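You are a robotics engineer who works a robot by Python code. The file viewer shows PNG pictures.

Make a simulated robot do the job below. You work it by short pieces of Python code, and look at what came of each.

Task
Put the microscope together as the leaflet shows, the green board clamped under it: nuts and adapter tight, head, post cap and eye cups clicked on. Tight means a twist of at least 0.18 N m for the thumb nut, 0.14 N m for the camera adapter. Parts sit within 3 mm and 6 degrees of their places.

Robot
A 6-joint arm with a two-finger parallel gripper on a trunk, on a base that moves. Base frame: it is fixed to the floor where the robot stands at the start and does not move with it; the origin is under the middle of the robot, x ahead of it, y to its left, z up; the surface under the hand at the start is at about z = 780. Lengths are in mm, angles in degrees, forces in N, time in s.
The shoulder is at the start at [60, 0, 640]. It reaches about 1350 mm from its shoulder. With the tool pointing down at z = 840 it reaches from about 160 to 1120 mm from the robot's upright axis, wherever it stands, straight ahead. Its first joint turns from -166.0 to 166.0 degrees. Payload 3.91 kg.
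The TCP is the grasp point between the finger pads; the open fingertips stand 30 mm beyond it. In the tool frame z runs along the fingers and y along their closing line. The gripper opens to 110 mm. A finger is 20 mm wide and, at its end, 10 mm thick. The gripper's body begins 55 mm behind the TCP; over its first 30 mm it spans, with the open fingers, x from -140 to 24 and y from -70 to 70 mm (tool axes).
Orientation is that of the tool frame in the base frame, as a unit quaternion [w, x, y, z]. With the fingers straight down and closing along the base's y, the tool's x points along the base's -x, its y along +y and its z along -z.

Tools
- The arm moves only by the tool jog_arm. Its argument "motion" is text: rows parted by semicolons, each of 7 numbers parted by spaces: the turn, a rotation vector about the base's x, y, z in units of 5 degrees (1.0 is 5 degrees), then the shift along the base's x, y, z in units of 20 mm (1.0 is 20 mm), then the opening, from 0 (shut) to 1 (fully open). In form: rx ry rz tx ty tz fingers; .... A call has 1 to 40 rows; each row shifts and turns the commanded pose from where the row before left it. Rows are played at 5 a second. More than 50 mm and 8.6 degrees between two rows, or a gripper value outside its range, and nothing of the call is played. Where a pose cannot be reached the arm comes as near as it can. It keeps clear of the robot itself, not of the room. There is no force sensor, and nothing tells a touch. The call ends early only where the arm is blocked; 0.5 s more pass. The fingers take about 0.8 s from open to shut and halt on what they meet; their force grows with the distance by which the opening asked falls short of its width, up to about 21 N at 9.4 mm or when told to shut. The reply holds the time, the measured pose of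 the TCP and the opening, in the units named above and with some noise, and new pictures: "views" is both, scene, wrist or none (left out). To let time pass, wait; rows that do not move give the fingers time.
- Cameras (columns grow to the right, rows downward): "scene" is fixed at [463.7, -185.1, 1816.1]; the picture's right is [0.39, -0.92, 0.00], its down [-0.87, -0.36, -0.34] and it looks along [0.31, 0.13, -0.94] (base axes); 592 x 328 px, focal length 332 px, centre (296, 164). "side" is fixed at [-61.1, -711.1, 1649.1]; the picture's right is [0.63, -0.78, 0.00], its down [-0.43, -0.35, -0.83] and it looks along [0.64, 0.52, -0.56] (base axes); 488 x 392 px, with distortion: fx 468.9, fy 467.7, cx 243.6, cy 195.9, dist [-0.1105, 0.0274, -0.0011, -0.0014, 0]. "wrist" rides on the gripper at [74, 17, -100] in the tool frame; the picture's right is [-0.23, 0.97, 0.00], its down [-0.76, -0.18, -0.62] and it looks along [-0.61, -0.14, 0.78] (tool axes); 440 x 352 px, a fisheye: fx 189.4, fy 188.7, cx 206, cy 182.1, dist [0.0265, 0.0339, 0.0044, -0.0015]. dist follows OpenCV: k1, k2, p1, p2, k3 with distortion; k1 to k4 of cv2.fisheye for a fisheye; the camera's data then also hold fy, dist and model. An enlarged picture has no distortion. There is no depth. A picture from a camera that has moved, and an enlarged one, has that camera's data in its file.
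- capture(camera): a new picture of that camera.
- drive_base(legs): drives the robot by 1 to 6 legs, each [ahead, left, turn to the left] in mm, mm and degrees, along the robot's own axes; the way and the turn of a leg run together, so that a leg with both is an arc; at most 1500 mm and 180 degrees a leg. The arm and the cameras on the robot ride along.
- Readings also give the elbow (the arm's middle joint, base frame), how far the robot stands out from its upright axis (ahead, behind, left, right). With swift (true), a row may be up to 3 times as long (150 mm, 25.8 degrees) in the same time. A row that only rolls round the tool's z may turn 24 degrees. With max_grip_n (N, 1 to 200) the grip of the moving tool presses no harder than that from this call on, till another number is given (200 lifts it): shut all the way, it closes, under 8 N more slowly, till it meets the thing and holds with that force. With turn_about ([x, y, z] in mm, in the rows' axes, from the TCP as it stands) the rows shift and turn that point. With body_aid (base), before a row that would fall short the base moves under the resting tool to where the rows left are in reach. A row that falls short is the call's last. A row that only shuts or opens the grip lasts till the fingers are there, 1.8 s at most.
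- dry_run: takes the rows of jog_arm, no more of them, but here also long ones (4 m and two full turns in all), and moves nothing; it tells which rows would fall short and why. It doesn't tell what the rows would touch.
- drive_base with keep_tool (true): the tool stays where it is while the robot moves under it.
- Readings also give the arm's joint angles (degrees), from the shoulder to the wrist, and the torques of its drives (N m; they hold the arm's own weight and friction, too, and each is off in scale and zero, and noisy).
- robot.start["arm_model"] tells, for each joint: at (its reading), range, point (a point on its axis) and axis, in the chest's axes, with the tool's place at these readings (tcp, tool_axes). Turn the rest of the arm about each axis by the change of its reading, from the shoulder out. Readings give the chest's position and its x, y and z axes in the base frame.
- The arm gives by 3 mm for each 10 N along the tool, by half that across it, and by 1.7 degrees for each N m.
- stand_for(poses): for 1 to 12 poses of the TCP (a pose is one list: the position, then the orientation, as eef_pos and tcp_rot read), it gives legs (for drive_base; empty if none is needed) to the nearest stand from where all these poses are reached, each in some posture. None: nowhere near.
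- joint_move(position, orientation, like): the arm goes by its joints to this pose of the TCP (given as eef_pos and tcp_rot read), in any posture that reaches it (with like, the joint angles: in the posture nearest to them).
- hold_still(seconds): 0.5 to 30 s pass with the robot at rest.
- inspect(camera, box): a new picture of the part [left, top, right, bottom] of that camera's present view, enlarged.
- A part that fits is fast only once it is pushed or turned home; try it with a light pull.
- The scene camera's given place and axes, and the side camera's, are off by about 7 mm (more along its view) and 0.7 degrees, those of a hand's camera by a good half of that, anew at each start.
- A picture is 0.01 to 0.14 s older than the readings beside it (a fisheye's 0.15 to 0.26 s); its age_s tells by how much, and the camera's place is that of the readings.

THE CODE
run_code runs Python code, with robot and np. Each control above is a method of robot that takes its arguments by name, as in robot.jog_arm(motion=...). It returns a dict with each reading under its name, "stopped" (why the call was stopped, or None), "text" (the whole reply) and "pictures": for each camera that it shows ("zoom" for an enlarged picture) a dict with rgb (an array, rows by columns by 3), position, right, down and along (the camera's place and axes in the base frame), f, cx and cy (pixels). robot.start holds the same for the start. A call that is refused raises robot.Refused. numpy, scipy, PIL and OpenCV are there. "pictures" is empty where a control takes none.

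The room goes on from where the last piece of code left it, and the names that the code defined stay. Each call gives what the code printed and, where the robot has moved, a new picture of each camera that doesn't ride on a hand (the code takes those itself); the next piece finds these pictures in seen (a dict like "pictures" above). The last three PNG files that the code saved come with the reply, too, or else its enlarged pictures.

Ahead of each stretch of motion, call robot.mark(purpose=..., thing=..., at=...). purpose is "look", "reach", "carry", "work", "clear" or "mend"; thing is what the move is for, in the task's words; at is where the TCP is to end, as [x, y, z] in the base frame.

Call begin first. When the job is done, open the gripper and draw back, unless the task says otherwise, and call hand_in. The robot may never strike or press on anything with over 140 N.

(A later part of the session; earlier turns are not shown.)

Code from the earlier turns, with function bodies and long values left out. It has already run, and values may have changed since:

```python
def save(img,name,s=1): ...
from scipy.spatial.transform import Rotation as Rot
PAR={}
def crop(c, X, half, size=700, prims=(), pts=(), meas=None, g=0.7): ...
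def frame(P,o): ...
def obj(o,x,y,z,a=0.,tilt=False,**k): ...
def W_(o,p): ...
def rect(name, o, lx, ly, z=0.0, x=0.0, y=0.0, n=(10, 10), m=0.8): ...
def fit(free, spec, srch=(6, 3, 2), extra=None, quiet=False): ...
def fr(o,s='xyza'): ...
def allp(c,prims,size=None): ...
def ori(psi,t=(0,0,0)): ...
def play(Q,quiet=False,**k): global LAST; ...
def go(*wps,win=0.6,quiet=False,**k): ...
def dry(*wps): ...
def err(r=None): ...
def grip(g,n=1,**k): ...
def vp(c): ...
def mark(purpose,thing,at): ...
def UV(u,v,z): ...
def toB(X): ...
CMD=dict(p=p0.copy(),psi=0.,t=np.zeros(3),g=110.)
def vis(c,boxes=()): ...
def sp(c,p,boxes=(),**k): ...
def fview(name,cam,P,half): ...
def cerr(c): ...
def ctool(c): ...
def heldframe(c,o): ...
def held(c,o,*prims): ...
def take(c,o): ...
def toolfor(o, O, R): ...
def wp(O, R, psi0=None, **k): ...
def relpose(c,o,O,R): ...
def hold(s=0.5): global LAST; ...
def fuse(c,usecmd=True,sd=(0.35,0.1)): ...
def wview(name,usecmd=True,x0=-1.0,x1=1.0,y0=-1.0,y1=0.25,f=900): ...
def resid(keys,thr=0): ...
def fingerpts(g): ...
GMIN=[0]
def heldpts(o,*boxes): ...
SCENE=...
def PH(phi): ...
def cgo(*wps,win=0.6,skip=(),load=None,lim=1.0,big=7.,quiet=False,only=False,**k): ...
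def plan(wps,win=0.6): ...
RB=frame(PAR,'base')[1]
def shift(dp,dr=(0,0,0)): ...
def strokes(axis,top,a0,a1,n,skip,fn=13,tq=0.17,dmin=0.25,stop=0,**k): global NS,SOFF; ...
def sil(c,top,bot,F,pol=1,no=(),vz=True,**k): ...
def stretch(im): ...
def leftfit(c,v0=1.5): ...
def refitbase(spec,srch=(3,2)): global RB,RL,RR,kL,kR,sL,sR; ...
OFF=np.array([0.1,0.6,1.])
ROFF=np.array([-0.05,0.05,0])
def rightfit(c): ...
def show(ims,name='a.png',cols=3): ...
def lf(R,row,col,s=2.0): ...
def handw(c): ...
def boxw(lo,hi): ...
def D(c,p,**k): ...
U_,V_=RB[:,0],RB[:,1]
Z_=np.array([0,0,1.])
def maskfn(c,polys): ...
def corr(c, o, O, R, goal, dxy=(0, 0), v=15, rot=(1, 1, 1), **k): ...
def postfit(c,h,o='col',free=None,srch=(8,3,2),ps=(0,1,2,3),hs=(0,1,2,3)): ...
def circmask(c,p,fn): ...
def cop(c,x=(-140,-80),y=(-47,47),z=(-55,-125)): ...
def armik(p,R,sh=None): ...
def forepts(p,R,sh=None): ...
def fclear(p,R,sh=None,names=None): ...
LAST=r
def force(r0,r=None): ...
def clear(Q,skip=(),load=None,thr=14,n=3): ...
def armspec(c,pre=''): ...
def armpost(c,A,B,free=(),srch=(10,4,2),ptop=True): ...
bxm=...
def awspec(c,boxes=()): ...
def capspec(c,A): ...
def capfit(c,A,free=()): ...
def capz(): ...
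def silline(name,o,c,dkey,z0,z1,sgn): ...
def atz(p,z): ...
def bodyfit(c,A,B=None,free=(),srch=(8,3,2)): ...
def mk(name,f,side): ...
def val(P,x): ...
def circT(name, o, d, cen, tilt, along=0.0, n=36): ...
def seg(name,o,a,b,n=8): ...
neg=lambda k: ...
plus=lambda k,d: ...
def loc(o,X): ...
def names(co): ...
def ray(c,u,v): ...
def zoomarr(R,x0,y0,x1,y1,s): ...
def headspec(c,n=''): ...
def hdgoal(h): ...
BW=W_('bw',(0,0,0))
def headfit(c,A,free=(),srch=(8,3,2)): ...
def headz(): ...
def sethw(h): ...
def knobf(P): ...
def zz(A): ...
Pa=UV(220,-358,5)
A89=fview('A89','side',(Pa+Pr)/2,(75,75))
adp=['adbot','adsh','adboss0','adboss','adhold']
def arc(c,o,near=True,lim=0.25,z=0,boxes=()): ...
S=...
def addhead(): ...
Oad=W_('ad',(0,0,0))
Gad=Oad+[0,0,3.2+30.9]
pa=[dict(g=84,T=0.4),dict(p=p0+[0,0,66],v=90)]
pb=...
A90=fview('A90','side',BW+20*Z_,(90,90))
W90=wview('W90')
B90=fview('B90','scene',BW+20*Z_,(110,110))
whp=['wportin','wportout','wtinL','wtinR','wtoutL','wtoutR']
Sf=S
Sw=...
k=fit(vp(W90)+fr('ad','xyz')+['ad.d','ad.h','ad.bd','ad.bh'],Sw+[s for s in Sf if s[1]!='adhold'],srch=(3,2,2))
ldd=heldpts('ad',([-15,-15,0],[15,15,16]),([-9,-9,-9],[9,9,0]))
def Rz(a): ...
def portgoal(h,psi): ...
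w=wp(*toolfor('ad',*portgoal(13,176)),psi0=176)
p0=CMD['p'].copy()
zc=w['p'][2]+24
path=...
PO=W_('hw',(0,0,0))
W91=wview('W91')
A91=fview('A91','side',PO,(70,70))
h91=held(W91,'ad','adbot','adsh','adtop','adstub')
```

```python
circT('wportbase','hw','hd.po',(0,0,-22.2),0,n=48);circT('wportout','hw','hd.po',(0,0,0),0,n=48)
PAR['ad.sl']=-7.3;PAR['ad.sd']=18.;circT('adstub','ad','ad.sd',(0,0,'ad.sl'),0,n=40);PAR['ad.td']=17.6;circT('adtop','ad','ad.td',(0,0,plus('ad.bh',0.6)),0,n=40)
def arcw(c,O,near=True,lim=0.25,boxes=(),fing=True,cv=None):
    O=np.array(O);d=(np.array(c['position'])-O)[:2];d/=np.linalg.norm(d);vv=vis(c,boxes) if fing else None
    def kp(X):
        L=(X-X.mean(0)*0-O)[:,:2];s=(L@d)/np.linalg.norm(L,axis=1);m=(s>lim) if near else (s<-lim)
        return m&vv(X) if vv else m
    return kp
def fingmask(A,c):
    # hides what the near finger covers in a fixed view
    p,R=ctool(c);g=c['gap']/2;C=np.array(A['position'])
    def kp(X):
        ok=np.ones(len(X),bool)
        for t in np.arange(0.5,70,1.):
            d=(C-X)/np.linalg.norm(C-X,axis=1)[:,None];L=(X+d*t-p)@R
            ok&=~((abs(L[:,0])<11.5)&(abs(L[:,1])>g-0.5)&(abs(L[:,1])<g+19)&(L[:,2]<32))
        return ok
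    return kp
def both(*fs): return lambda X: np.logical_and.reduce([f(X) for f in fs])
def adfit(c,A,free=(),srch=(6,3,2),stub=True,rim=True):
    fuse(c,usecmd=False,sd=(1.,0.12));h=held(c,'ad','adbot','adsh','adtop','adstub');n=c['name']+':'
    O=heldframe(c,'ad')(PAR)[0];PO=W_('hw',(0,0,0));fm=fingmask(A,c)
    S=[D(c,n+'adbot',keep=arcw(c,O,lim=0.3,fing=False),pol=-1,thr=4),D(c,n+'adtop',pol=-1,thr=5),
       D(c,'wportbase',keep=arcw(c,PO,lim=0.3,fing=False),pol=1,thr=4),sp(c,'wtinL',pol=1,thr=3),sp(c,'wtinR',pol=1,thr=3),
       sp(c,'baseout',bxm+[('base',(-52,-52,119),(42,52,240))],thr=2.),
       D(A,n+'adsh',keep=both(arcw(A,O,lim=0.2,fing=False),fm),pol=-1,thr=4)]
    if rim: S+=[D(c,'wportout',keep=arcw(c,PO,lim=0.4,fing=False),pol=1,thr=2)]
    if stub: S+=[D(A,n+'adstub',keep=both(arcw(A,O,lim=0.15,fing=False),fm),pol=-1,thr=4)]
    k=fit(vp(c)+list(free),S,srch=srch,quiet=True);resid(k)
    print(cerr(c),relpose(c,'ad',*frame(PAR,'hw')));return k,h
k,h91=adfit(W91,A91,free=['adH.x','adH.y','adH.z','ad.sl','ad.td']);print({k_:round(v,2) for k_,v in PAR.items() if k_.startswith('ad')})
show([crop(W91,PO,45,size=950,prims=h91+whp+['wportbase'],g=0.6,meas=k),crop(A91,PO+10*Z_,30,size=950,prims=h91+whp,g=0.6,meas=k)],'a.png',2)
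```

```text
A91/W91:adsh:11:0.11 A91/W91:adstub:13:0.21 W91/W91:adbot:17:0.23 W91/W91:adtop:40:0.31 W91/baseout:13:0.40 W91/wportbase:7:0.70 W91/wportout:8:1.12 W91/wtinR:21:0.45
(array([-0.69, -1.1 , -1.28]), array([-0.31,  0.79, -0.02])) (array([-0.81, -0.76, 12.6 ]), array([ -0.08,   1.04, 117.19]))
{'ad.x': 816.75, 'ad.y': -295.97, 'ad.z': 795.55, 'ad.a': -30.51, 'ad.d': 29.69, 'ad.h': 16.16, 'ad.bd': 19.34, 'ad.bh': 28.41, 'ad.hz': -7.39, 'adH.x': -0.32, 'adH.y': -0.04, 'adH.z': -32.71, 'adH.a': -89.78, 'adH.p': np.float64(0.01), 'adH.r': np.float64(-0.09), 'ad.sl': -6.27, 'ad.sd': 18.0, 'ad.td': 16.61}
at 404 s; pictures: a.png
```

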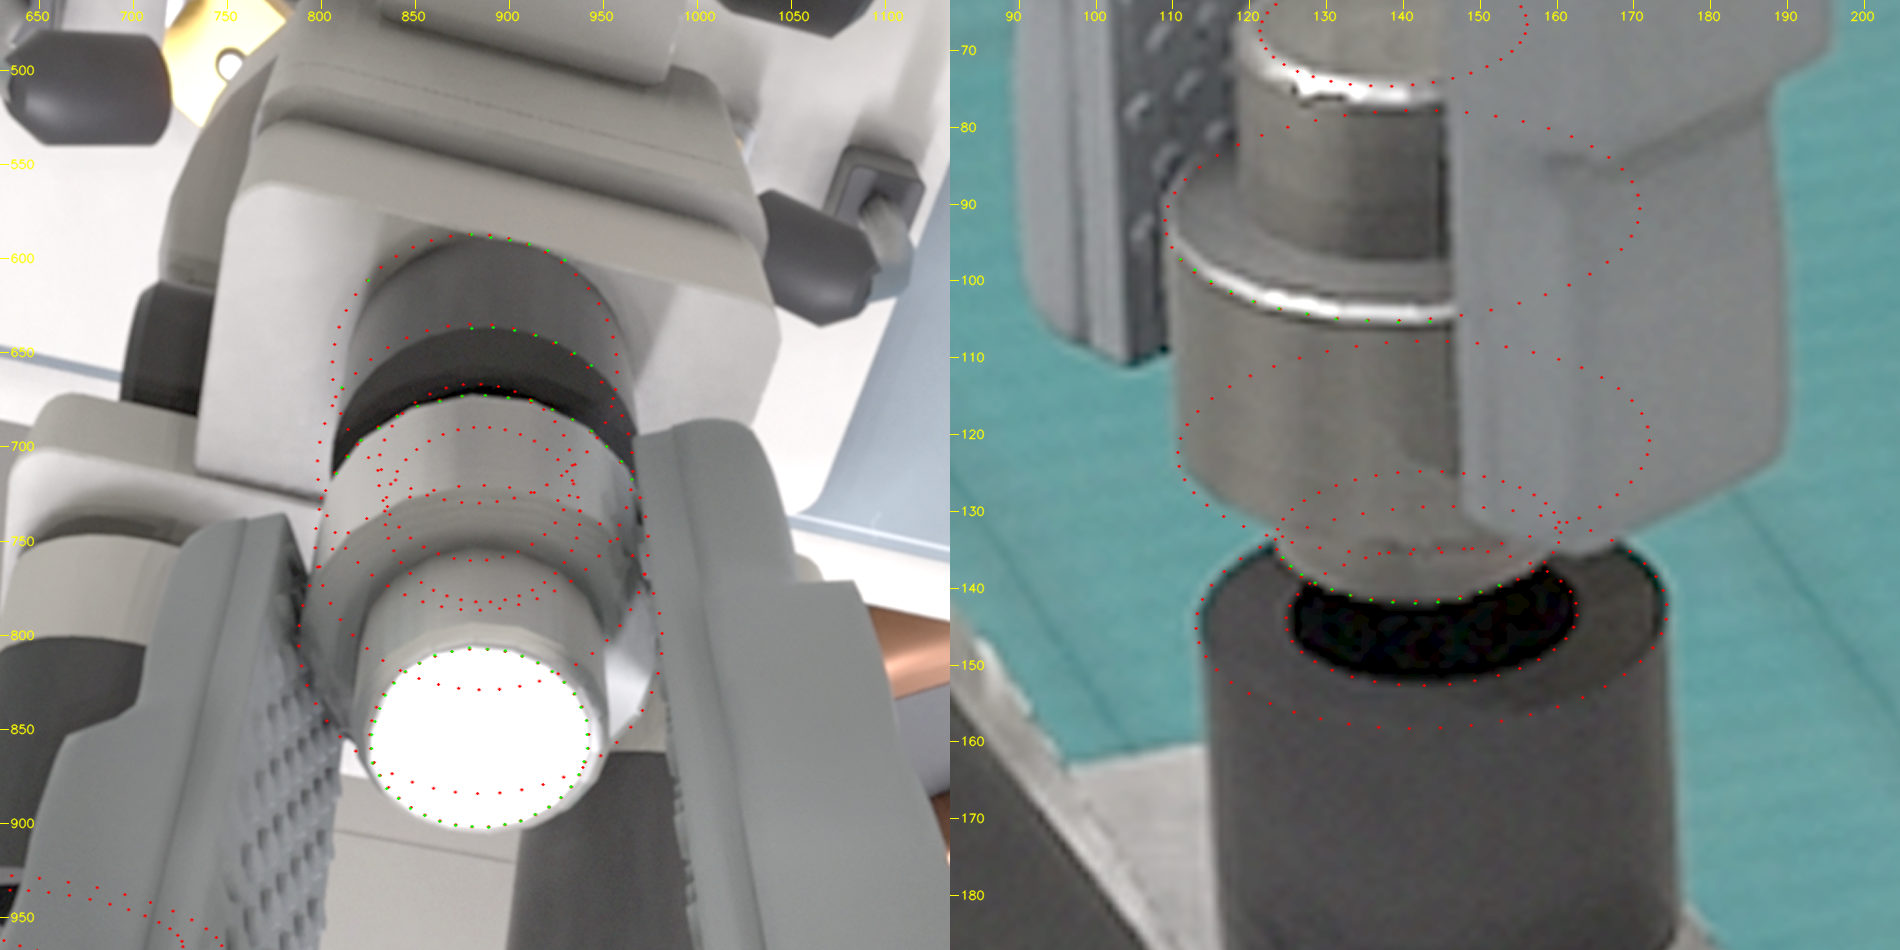

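```python
rect('whblock','hw',68,58.1,z=-22.3,x=-19.1,n=(10,10),m=0.7);rect('whplate','hw',36,96,z=-20.3,x=-36,n=(8,12),m=0.75)
for q in vp(W91): PAR[q]=0.
fuse(W91,usecmd=False,sd=(1.,0.12));print(cerr(W91))
pl=['baseout','whblock','whplate','wportbase','wportout','awblock','awtop','kwt','bwtop','wtoutL','wtoutR']
im=allp(W91,pl);print(im.shape);save(im,'a.png')
```

```text
(array([-0.74, -2.53,  0.22]), array([0.1 , 0.45, 0.03]))
(1125, 1800, 3)
at 404 s; pictures: a.png
```

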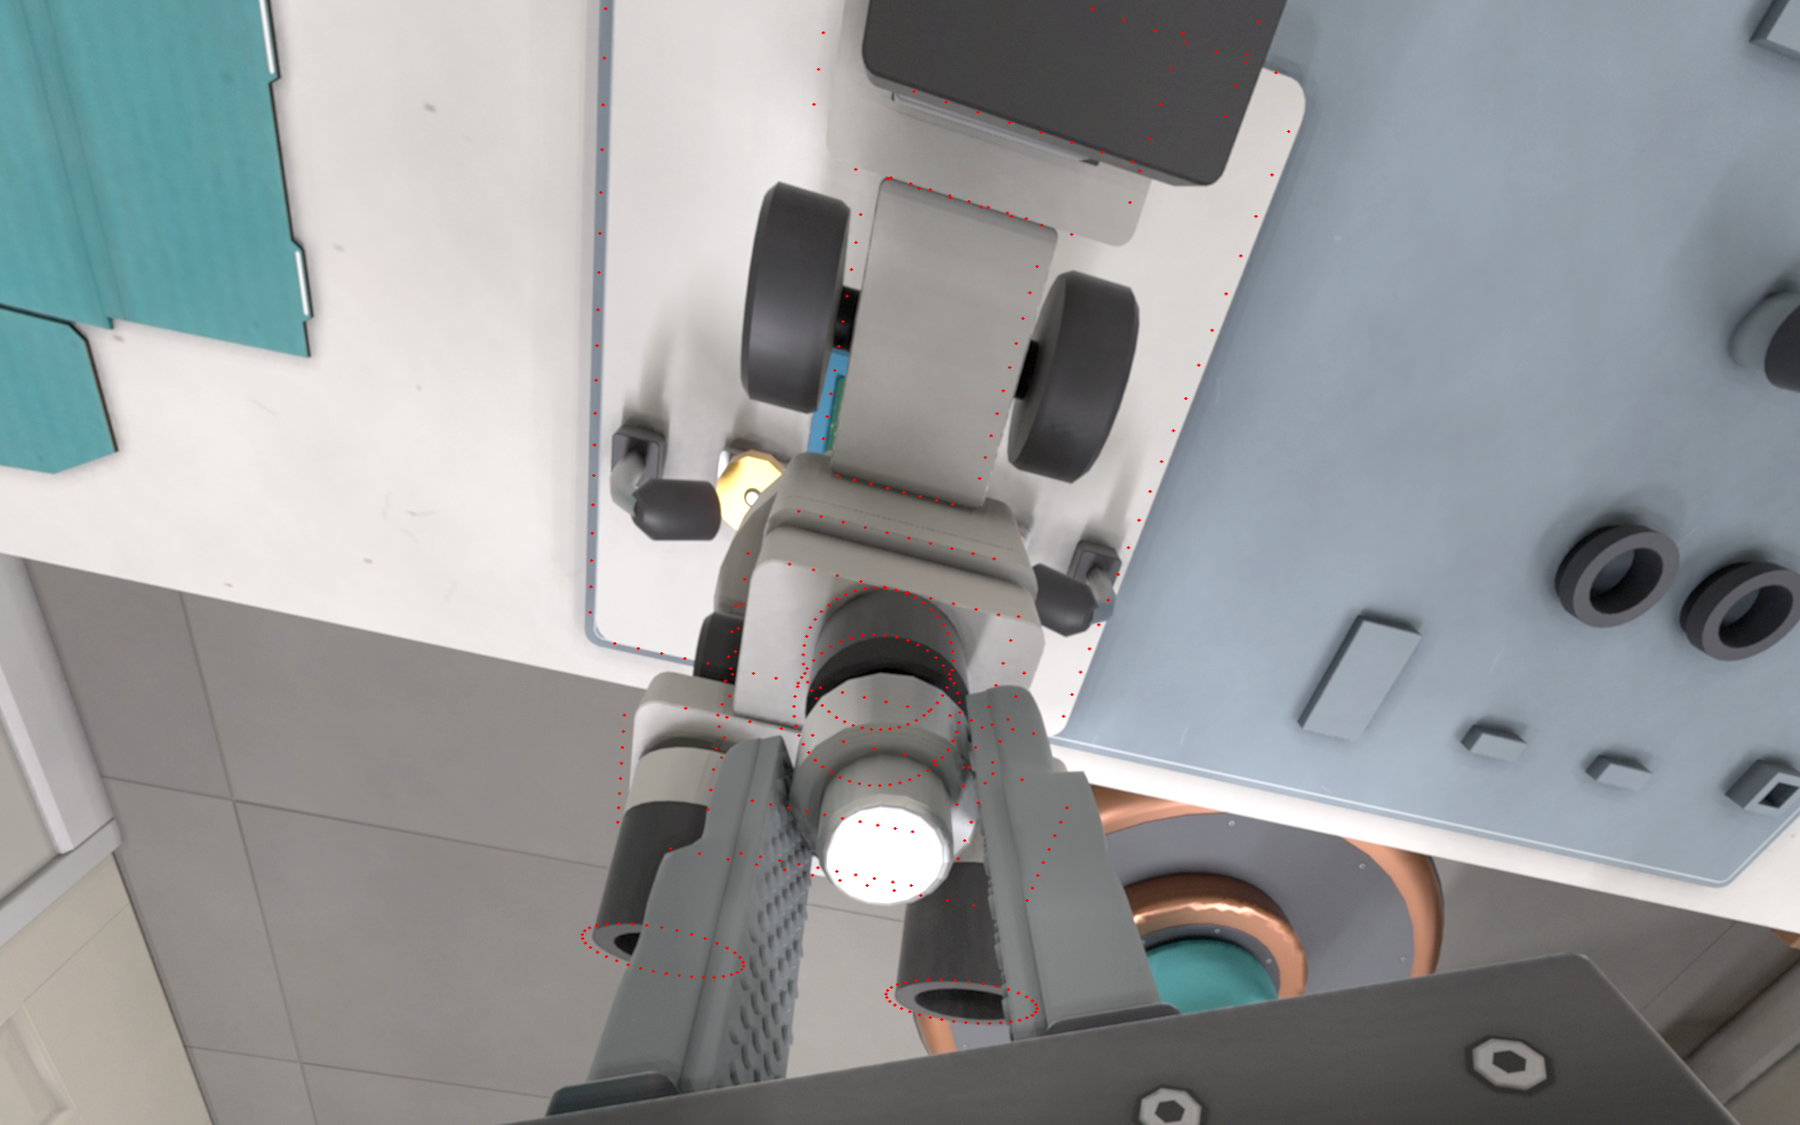

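```python
MIC=[('base',(93,-30,0),(141,30,156)),('base',(38,-42,98),(97,42,146)),('base',(-45,-44,98),(42,44,165)),('base',(100,-23,100),(134,23,226)),('base',(-12,-98,0),(12,98,74)),('base',(-52,-52,165),(38,52,230))]
def camspec(c):
    return [sp(c,'baseout',MIC,sides=[1,2,3],pol=-1,thr=4),sp(c,'awblock',MIC[3:4]+MIC[5:],sides=[1,3],thr=4)]
def adfit(c,A,free=(),srch=(4,2,2),stub=True,rim=True,pre=True):
    fuse(c,usecmd=False,sd=(1.5,0.12));h=held(c,'ad','adbot','adsh','adtop','adstub');n=c['name']+':'
    if pre: fit(vp(c),camspec(c),srch=(18,6,3),quiet=True)
    O=heldframe(c,'ad')(PAR)[0];PO=W_('hw',(0,0,0));fm=fingmask(A,c)
    S=camspec(c)+[D(c,n+'adbot',keep=arcw(c,O,lim=0.3,fing=False),pol=-1,thr=4),D(c,n+'adtop',pol=-1,thr=5),
       D(c,'wportbase',keep=arcw(c,PO,lim=0.3,fing=False),pol=1,thr=4),
       D(A,n+'adsh',keep=both(arcw(A,O,lim=0.2,fing=False),fm),pol=-1,thr=4)]
    if rim: S+=[D(c,'wportout',keep=arcw(c,PO,lim=0.4,fing=False),pol=1,thr=2)]
    if stub: S+=[D(A,n+'adstub',keep=both(arcw(A,O,lim=0.15,fing=False),fm),pol=-1,thr=4)]
    k=fit(vp(c)+list(free),S,srch=srch,quiet=True);resid(k)
    print(cerr(c),relpose(c,'ad',*frame(PAR,'hw')));return k,h
PAR['adH.z']=-33.3;PAR['ad.sl']=-7.
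k,h91=adfit(W91,A91,free=['adH.x','adH.y','adH.z','ad.sl','ad.td']);print({k_:round(v,2) for k_,v in PAR.items() if k_.startswith('ad')})
show([crop(W91,PO,45,size=950,prims=h91+whp+['wportbase','whblock'],g=0.6,meas=k),crop(A91,PO+10*Z_,30,size=950,prims=h91+whp,g=0.6,meas=k)],'a.png',2)
```

```text
A91/W91:adsh:12:0.24 A91/W91:adstub:14:0.34 W91/W91:adbot:17:0.47 W91/W91:adtop:40:0.40 W91/awblock:17:0.93 W91/baseout:22:0.23 W91/wportbase:16:0.23 W91/wportout:18:0.24
(array([-0.2 , -0.54, -1.02]), array([0.13, 0.45, 0.23])) (array([-0.84,  0.24, 12.53]), array([  0.2 ,   0.43, 117.44]))
{'ad.x': 816.75, 'ad.y': -295.97, 'ad.z': 795.55, 'ad.a': -30.51, 'ad.d': 29.69, 'ad.h': 16.16, 'ad.bd': 19.34, 'ad.bh': 28.41, 'ad.hz': -7.39, 'adH.x': -0.11, 'adH.y': -0.08, 'adH.z': -33.02, 'adH.a': -89.78, 'adH.p': np.float64(0.01), 'adH.r': np.float64(-0.09), 'ad.sl': -6.62, 'ad.sd': 18.0, 'ad.td': 16.65}
at 404 s; pictures: a.png
```

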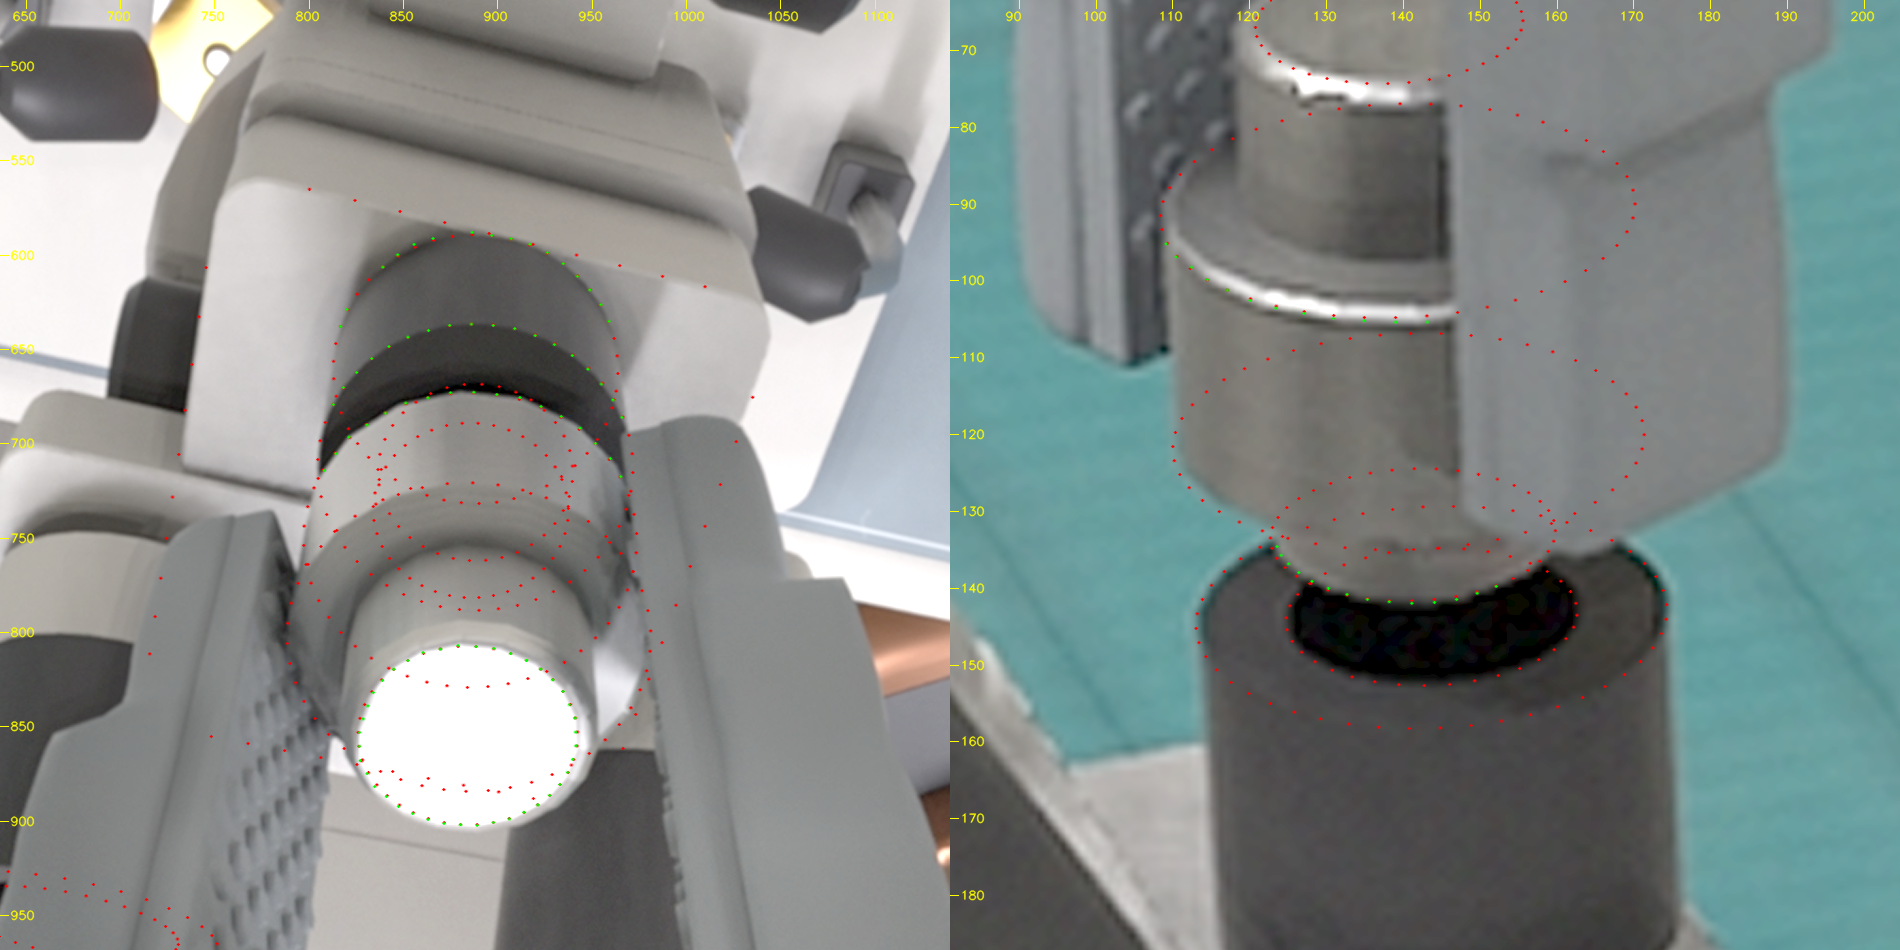

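```python
O,R=portgoal(0,CMD['psi'])
w=corr(W91,'ad',O,R,(0,0,8.3),s=1,v=10,rot=(0.7,0.7,0));w['p']=w['p']-0.2*U_;print(RB.T@(w['p']-CMD['p']),w)
go(w);hold(0.6);r0=dict(LAST)
W92=wview('W92');A92=fview('A92','side',PO,(50,50))
k,h92=adfit(W92,A92,rim=True)
show([crop(W92,PO,35,size=800,prims=h92[:3]+['wportout','wportbase'],g=0.6,meas=k),crop(A92,PO+8*Z_,25,size=800,prims=h92+whp,g=0.6,meas=k)],'a.png',2)
```

```text
[ 0.54 -0.32 -4.23] {'p': array([ 824.31,  114.59, 1056.16]), 'psi': 176.00033448524965, 't': array([-0.23, -0.7 ,  0.  ]), 'v': 10, 's': 1}
t=405.4 pos=[824.0, 114.9, 1055.5] psi=176.0 err=[-0.31  0.31 -0.66] rot=[-0.14  0.02  0.1 ] gap=28.9 tq=[-1.14, -32.1, -1.32, -17.91, 0.29, 0.17, -0.06] j=[-10.1, 6.1, 0.0, 84.5, -0.5, 88.6, -166.0]
A92/W92:adsh:11:0.29 A92/W92:adstub:14:0.57 W92/W92:adbot:18:0.43 W92/W92:adtop:40:0.22 W92/awblock:19:0.73 W92/baseout:22:0.25 W92/wportbase:16:0.28 W92/wportout:17:0.16
(array([ 0.29, -0.3 , -0.98]), array([-0.2 ,  0.12,  0.29])) (array([0.36, 0.39, 8.34]), array([ -0.47,  -0.04, 117.5 ]))
at 406 s; pictures: scene, side, a.png
```

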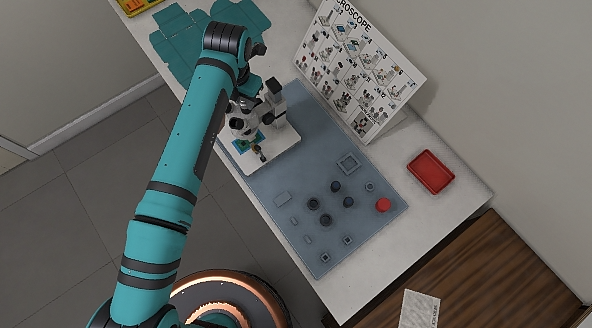

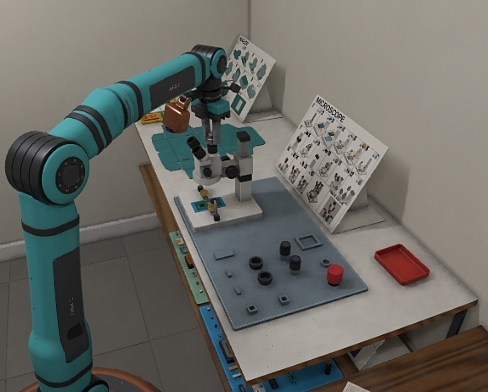

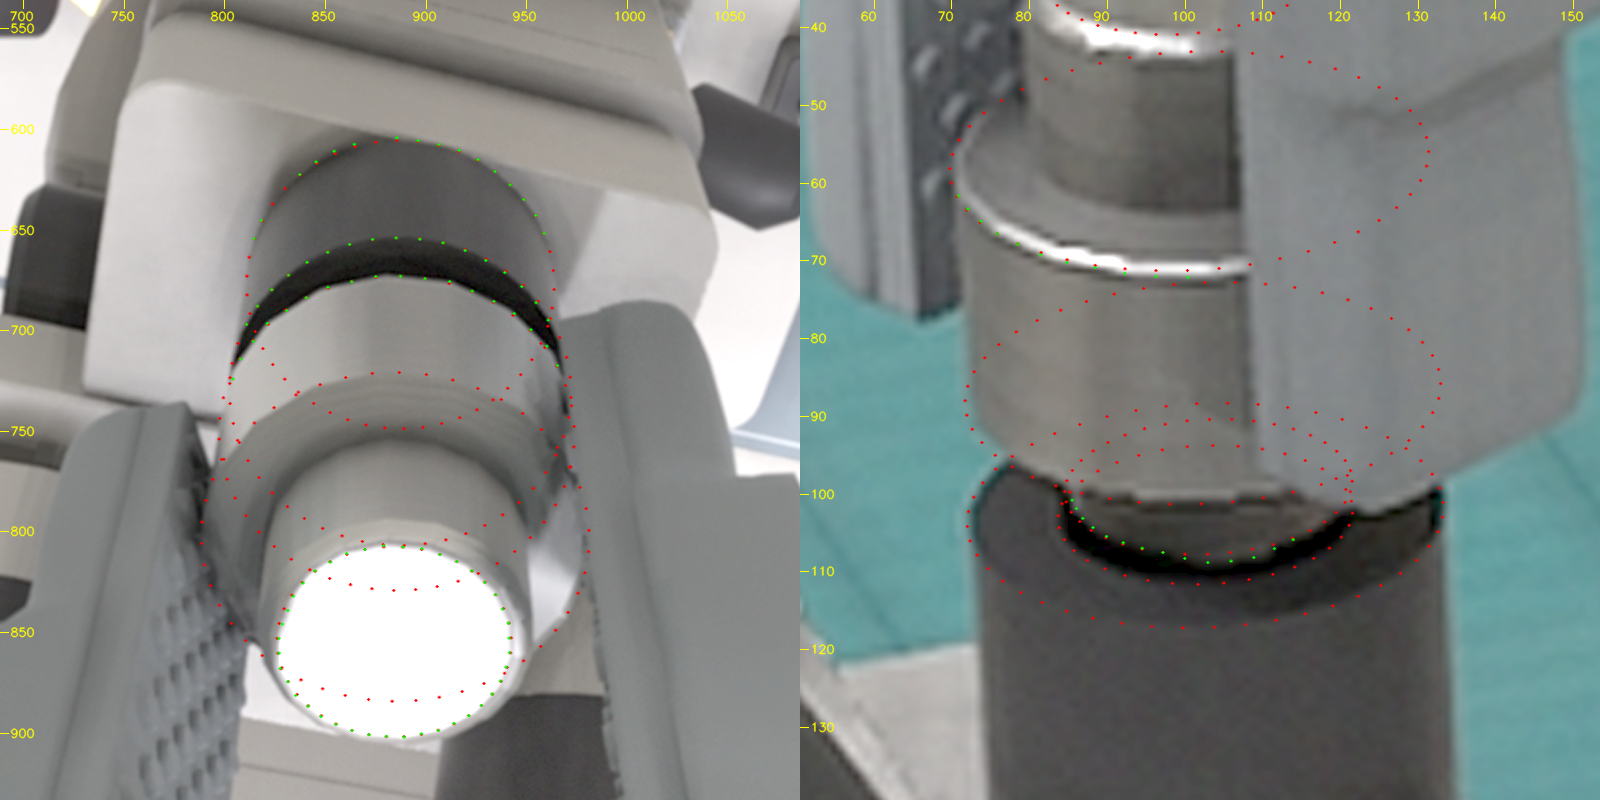

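```python
ezh=frame(PAR,'hw')[1][:,2]
go(dict(p=CMD['p']-0.2*U_-0.25*V_-0.3*ezh,T=0.2),dict(p=CMD['p']-0.2*U_-0.25*V_-4.2*ezh,v=8,s=1));hold(0.5);print(force(r0))
W93=wview('W93');A93=fview('A93','side',PO,(50,50))
k,h93=adfit(W93,A93,rim=True,stub=False)
show([crop(W93,PO,35,size=800,prims=h93[:3]+['wportout','wportbase'],g=0.6,meas=k),crop(A93,PO+8*Z_,25,size=800,prims=h93+whp,g=0.6,meas=k)],'a.png',2)
```

```text
t=407.6 pos=[824.5, 112.9, 1052.6] psi=176.0 err=[ 0.45 -1.57  0.64] rot=[-0.14  0.13 -0.01] gap=28.9 tq=[-0.51, -33.65, -1.09, -17.69, 0.2, 0.3, -0.06] j=[-10.1, 6.1, 0.0, 85.0, -0.5, 88.1, -166.0]
[-0.44  0.41]
A93/W93:adsh:12:0.31 W93/W93:adbot:18:0.41 W93/W93:adtop:40:0.21 W93/awblock:17:0.76 W93/baseout:22:0.33 W93/wportbase:16:0.30 W93/wportout:18:0.31
(array([ 0.32, -0.27, -1.02]), array([-0.15,  0.17,  0.3 ])) (array([0.13, 0.19, 4.1 ]), array([ -0.39,  -0.01, 117.51]))
at 408 s; pictures: scene, side, a.png
```

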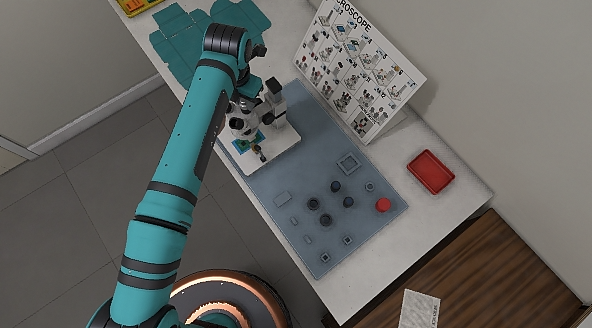

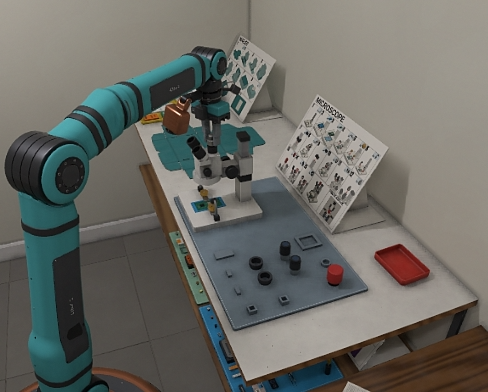

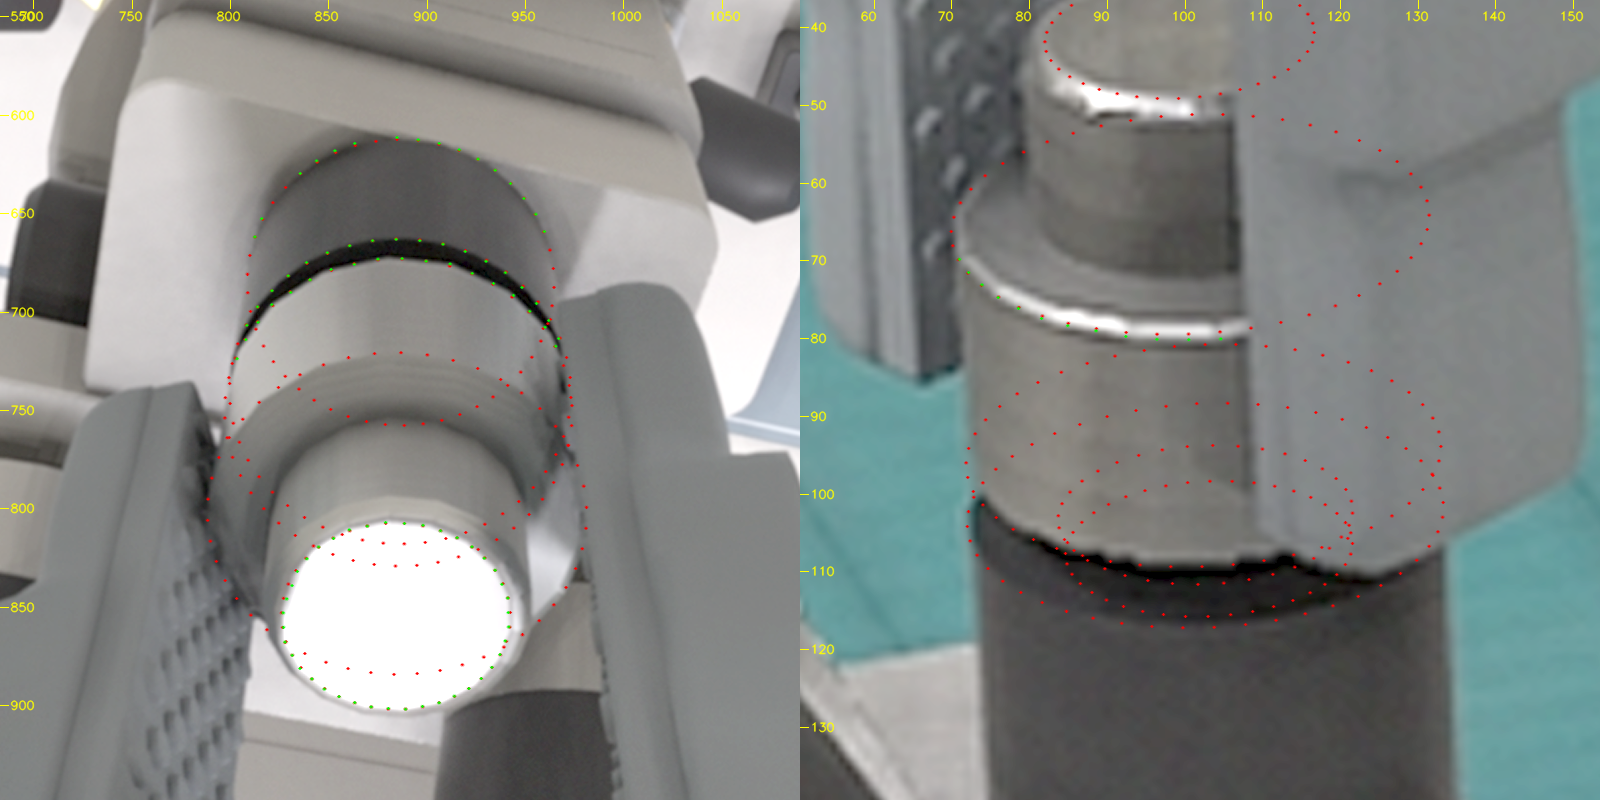

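```python
obj('aj',*(PO+4.1*ezh),a=0.);circT('ajsh','aj','ad.d',(0,0,'ad.h'),0,n=48);circT('ajbot','aj','ad.d',(0,0,0),0,n=48);circT('ajboss','aj','ad.bd',(0,0,'ad.bh'),0,n=48)
go(dict(p=CMD['p']-2.5*ezh,v=8,s=1));hold(0.5);print(force(r0))
W94=wview('W94');A94=fview('A94','side',PO,(50,50))
k,h94=adfit(W94,A94,rim=False,stub=False)
show([crop(W94,PO,35,size=800,prims=h94[:3]+['wportout','wportbase'],g=0.6,meas=k),crop(A94,PO+8*Z_,25,size=800,prims=h94+whp,g=0.6,meas=k)],'a.png',2)
```

```text
t=409.1 pos=[823.9, 113.6, 1050.1] psi=176.0 err=[-0.17 -0.86  0.64] rot=[-0.14  0.13 -0.01] gap=28.9 tq=[-1.46, -30.77, -1.31, -16.46, 0.32, 0.38, -0.01] j=[-10.1, 6.1, 0.0, 85.2, -0.5, 88.0, -166.0]
[2.79 3.62]
A94/W94:adsh:11:0.34 W94/W94:adbot:18:0.52 W94/W94:adtop:40:0.40 W94/awblock:18:0.61 W94/baseout:22:0.27 W94/wportbase:17:0.40
(array([0.08, 0.02, 0.21]), array([-0.27,  0.08,  0.27])) (array([-0.14,  0.29,  2.83]), array([ -0.56,  -0.04, 117.48]))
at 410 s; pictures: scene, side, a.png
```

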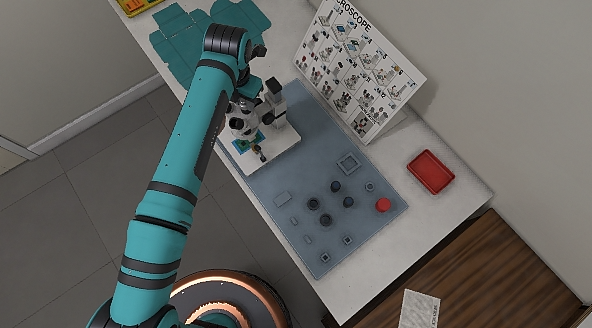

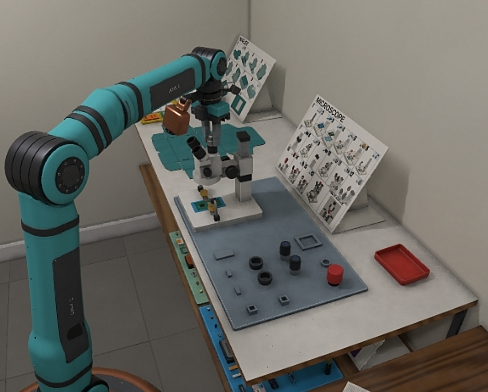

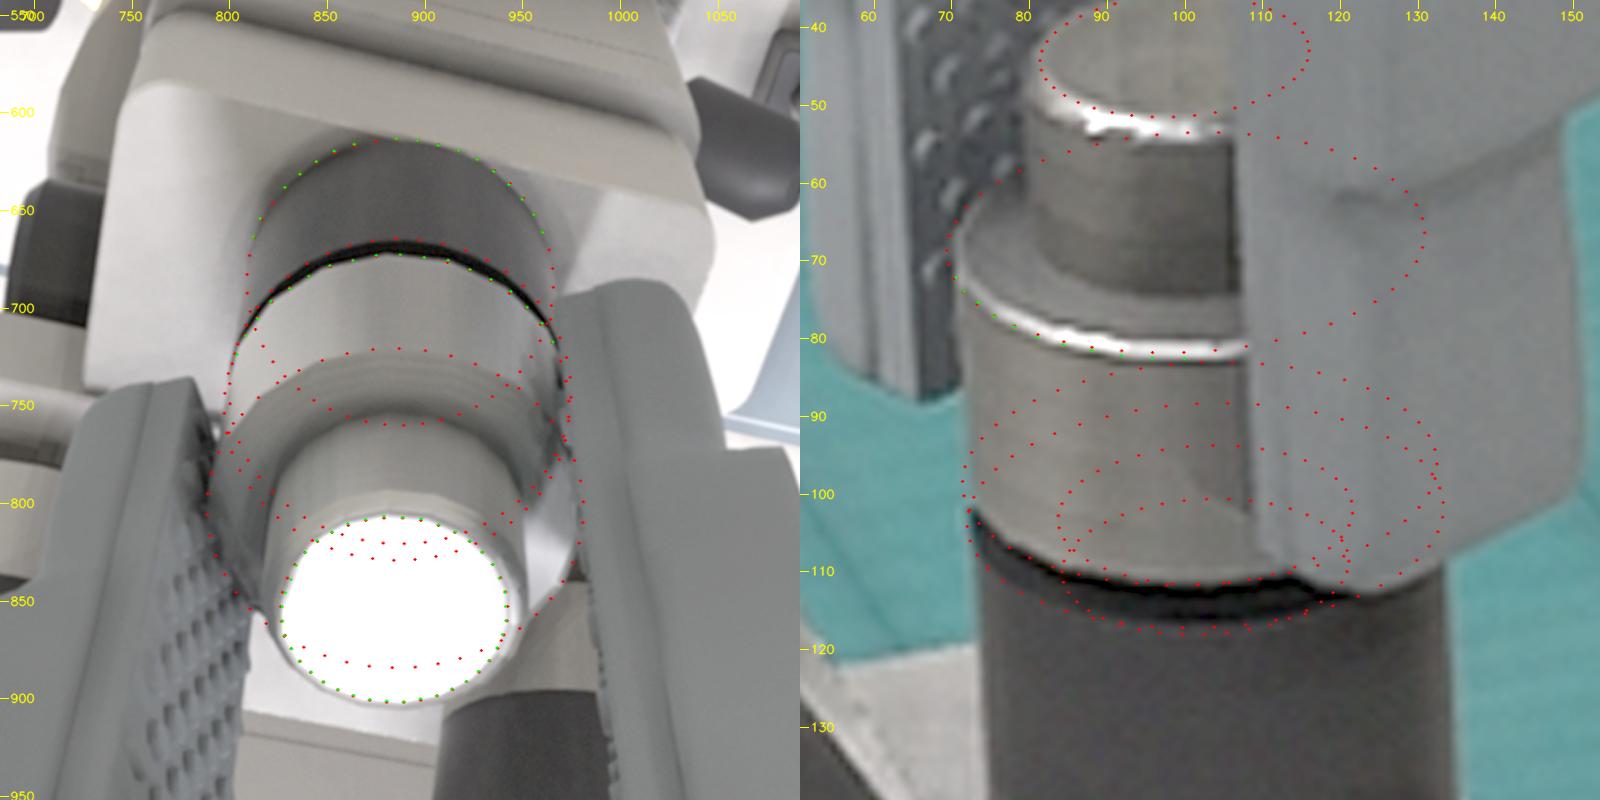

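```python
def adh(h0,name='Aj'):
    A=fview(name,'side',PO,(45,45));X=PO+h0*ezh;PAR['aj.x'],PAR['aj.y'],PAR['aj.z']=X
    class C(dict): pass
    p=np.array(LAST['eef_pos']);R=ori(CMD['psi'],CMD['t']);g=LAST['finger_gap']/2;Cc=np.array(A['position']);p=X+33*ezh
    def fm(Xs):
        ok=np.ones(len(Xs),bool);d=(Cc-Xs)/np.linalg.norm(Cc-Xs,axis=1)[:,None]
        for t in np.arange(0.5,70,1.):
            L=(Xs+d*t-p)@R;ok&=~((abs(L[:,0])<12)&(abs(L[:,1])>g-0.5)&(abs(L[:,1])<g+19)&(L[:,2]<33))
        return ok
    k=fit(['aj.z'],[D(A,'ajbot',keep=both(arcw(A,X,lim=0.3,fing=False),fm),pol=-1,thr=5),D(A,'ajsh',keep=both(arcw(A,X,lim=0.3,fing=False),fm),pol=-1,thr=5)],srch=(3,2),quiet=True)
    return round(PAR['aj.z']-PO[2],2),A,k
h0,A,k=adh(2.8);print('start',h0)
mark('work','camera adapter',CMD['p']-2.8*ezh)
go(dict(psi=CMD['psi']-150,p=CMD['p']-0.6*ezh,w=80,s=1),win=0.4,max_grip_n=13);print(force(r0))
h1,A1,k1=adh(2.2);print(h1)
show([crop(A,PO+8*Z_,25,size=700,prims=['ajbot','ajsh'],g=0.6,meas=k),crop(A1,PO+8*Z_,25,size=700,prims=['ajbot','ajsh','wportout'],g=0.6,meas=k1)],'a.png',2)
```

```text
start 2.68
t=412.5 pos=[824.1, 113.5, 1049.6] psi=26.0 err=[ 0.03 -0.96  0.74] rot=[ 0.18 -0.14  0.02] gap=28.9 tq=[-1.16, -31.83, -1.27, -15.3, 0.03, 0.73, -0.08] j=[-10.0, 6.0, 0.0, 85.3, -0.3, 87.7, -16.2]
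[0.92 5.47]
2.2
at 412 s; pictures: scene, side, a.png
```

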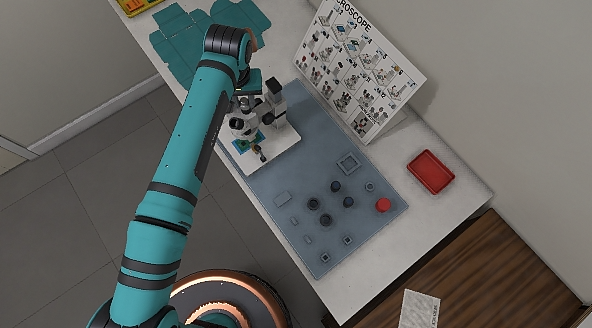

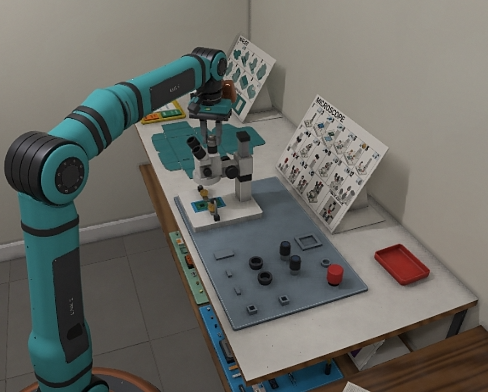

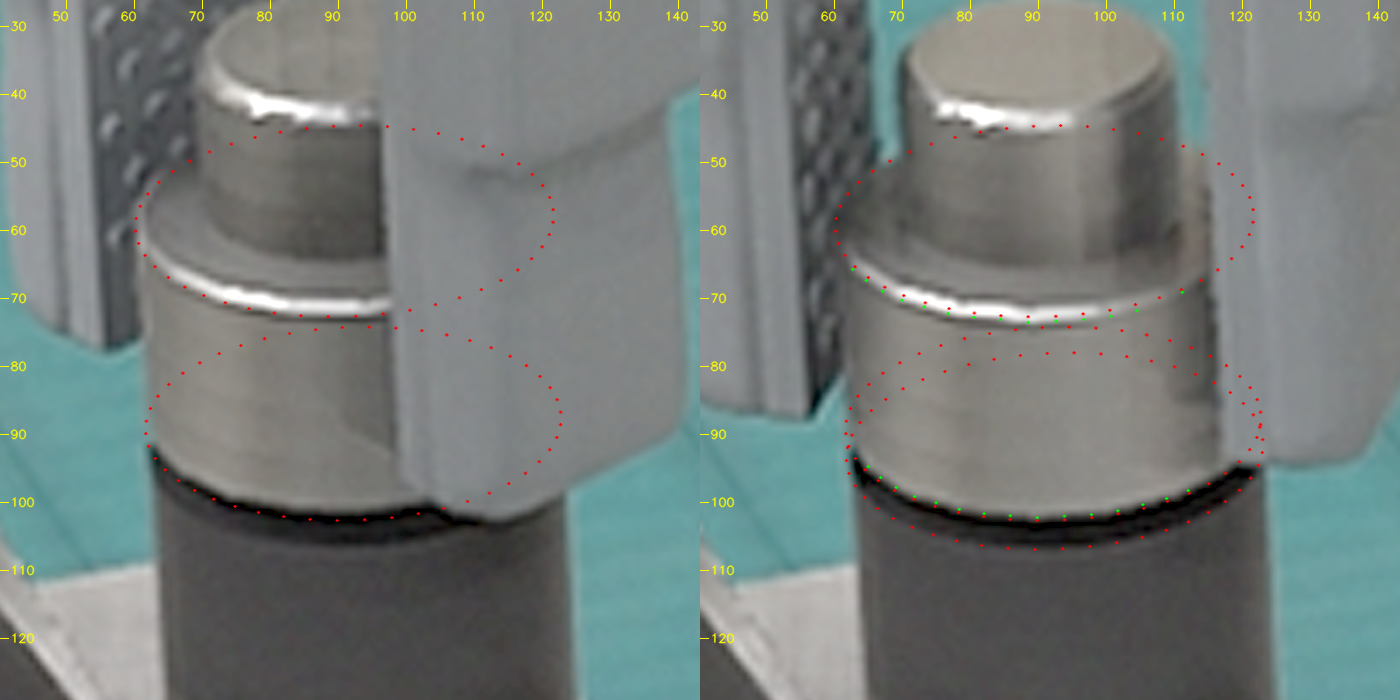

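```python
go(dict(psi=-158,p=CMD['p']-0.5*ezh,w=85,s=1),win=0.4);print(force(r0))
h2,A2,k2=adh(1.7);print(h2)
def tubedist(X):
    O,R=frame(PAR,'hw');L=(X-O)@R;t=np.radians(30);ax=np.array([-np.sin(t),0,np.cos(t)]);d=[]
    for y in(31,-31):
        q=L-[PAR['hd.tx'],y,PAR['hd.tz']];a=q@ax;r=np.linalg.norm(q-np.outer(a,ax),axis=1)-16
        d.append(np.where(a>0,np.hypot(np.maximum(r,0),a),r))
    return np.min(d)
for g in(29,38,42):
    F=fingerpts(g);print(g,np.abs(F).max(0),round(min(tubedist(PO+33*ezh+F@ori(ps,CMD['t']).T) for ps in range(0,180,5)),1))
show([crop(A2,PO+8*Z_,25,size=700,prims=['ajbot','ajsh','wportout'],g=0.6,meas=k2)],'a.png',2)
```

```text
t=415.5 pos=[823.8, 112.9, 1049.1] psi=-158.0 err=[-0.27 -1.56  0.74] rot=[-0.25  0.14 -0.21] gap=28.9 tq=[-0.86, -31.96, -1.2, -16.96, 0.07, 0.0, -0.09] j=[-10.1, 6.2, 0.0, 85.2, -0.6, 88.0, 168.2]
[0.73 2.47]
1.85
29 [11.  28.5 55. ] 12.9
38 [11. 33. 55.] 9.1
42 [11. 35. 55.] 7.4
at 415 s; pictures: scene, side, a.png
```

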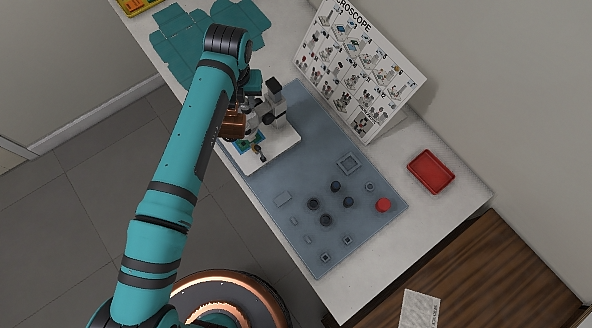

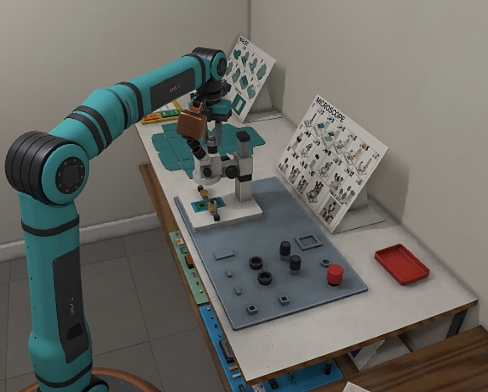

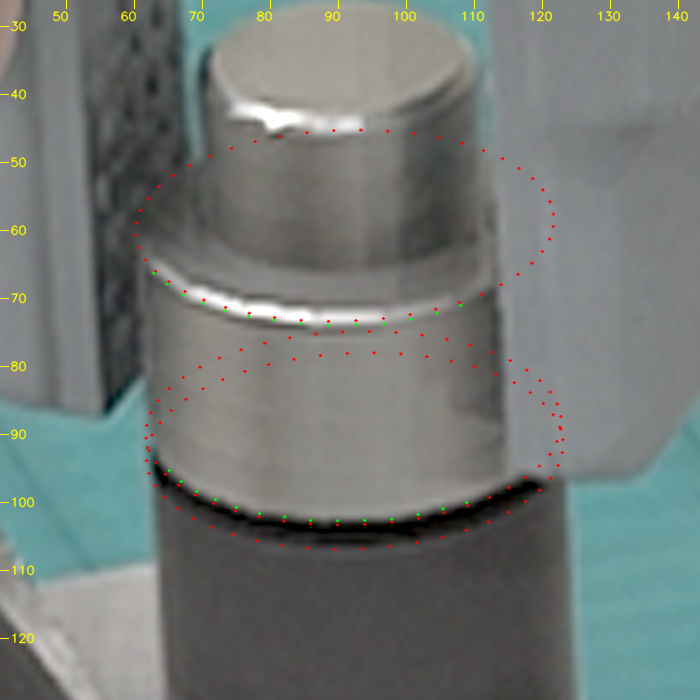

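```python
def adstroke(a0,a1,lift=0.8,pitch=0.95,fn=13,w=85,press=0.8):
    sv=dict(CMD);p=CMD['p']+lift*ezh;Q=[np.r_[CMD['p'],CMD['psi'],CMD['t'],38]];CMD['g']=38.
    Q+=list(plan([dict(p=p,psi=a0,w=112)],0.2));CMD.update(p=p,psi=a0,g=0.);Q.append(np.r_[p,a0,CMD['t'],0])
    if a1!=a0:
        Q+=list(plan([dict(p=p-(press+pitch*(a0-a1)/360)*ezh,psi=a1,w=w)],0.4));Q.append(Q[-1])
    CMD.update(sv);return play(np.array(Q),max_grip_n=fn)
adstroke(162,-158);print(force(r0))
h3,A3,k3=adh(1.0);print(h3)
show([crop(A3,PO+8*Z_,25,size=700,prims=['ajbot','ajsh','wportout'],g=0.6,meas=k3)],'a.png',2)
```

```text
t=424.8 pos=[823.8, 112.9, 1048.7] psi=-158.0 err=[-0.28 -1.56  1.19] rot=[-0.21 -0.09  0.15] gap=28.7 tq=[-0.56, -31.77, -1.94, -17.64, 0.12, 0.1, -0.04] j=[-10.1, 6.1, 0.0, 85.3, -0.6, 87.8, 168.0]
[1.01 1.24]
1.02
at 425 s; pictures: scene, side, a.png
```

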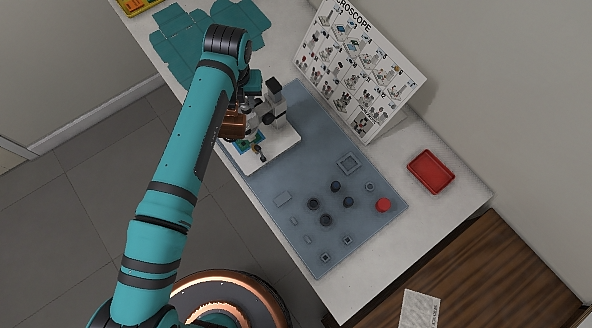

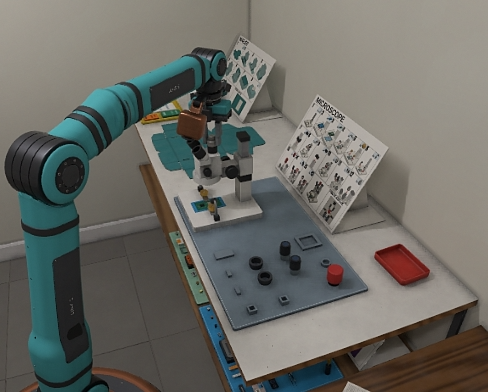

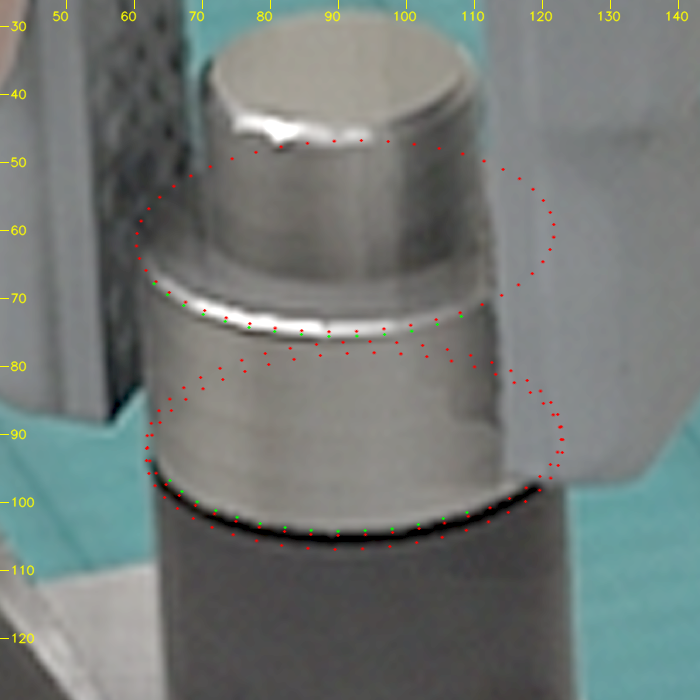

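```python
adstroke(162,-68,lift=0.7);print(force(r0))
h4,A4,k4=adh(0.4);print(h4)
def tsteps(amin,step,lim,zero=-0.07):
    while CMD['psi']-step>=amin-0.1:
        go(dict(psi=CMD['psi']-step,p=CMD['p']-step/360*ezh,w=50),win=0.2,quiet=True);tq=LAST['joint torques'][6];print(round(CMD['psi'],1),tq,LAST['finger_gap'],err()[1])
        if tq-zero>lim: return True
    return False
if abs(LAST['joint torques'][6]+0.07)<0.13: print(tsteps(-158,30,0.13))
h5,A5,k5=adh(0.2);print(h5)
show([crop(A4,PO+8*Z_,25,size=700,prims=['wportout'],g=0.6,meas=k4),crop(A5,PO+8*Z_,25,size=700,prims=['wportout'],g=0.6)],'a.png',2)
```

```text
t=433.1 pos=[824.6, 113.2, 1046.9] psi=-68.0 err=[ 0.51 -1.26  0.1 ] rot=[-0.03 -0.1  -0.24] gap=28.7 tq=[0.97, -31.34, -1.07, -17.93, -0.67, -0.07, -0.11] j=[-10.0, 6.1, 0.0, 85.6, -0.3, 87.5, 78.3]
[1.66 0.72]
0.65
-98.0 -0.04 28.7 [-0.15 -0.09  0.05]
-128.0 -0.14 28.7 [-0.14 -0.12 -0.15]
-158.0 -0.21 28.7 [-0.25  0.14 -0.21]
False
0.06
at 437 s; pictures: scene, side, a.png
```

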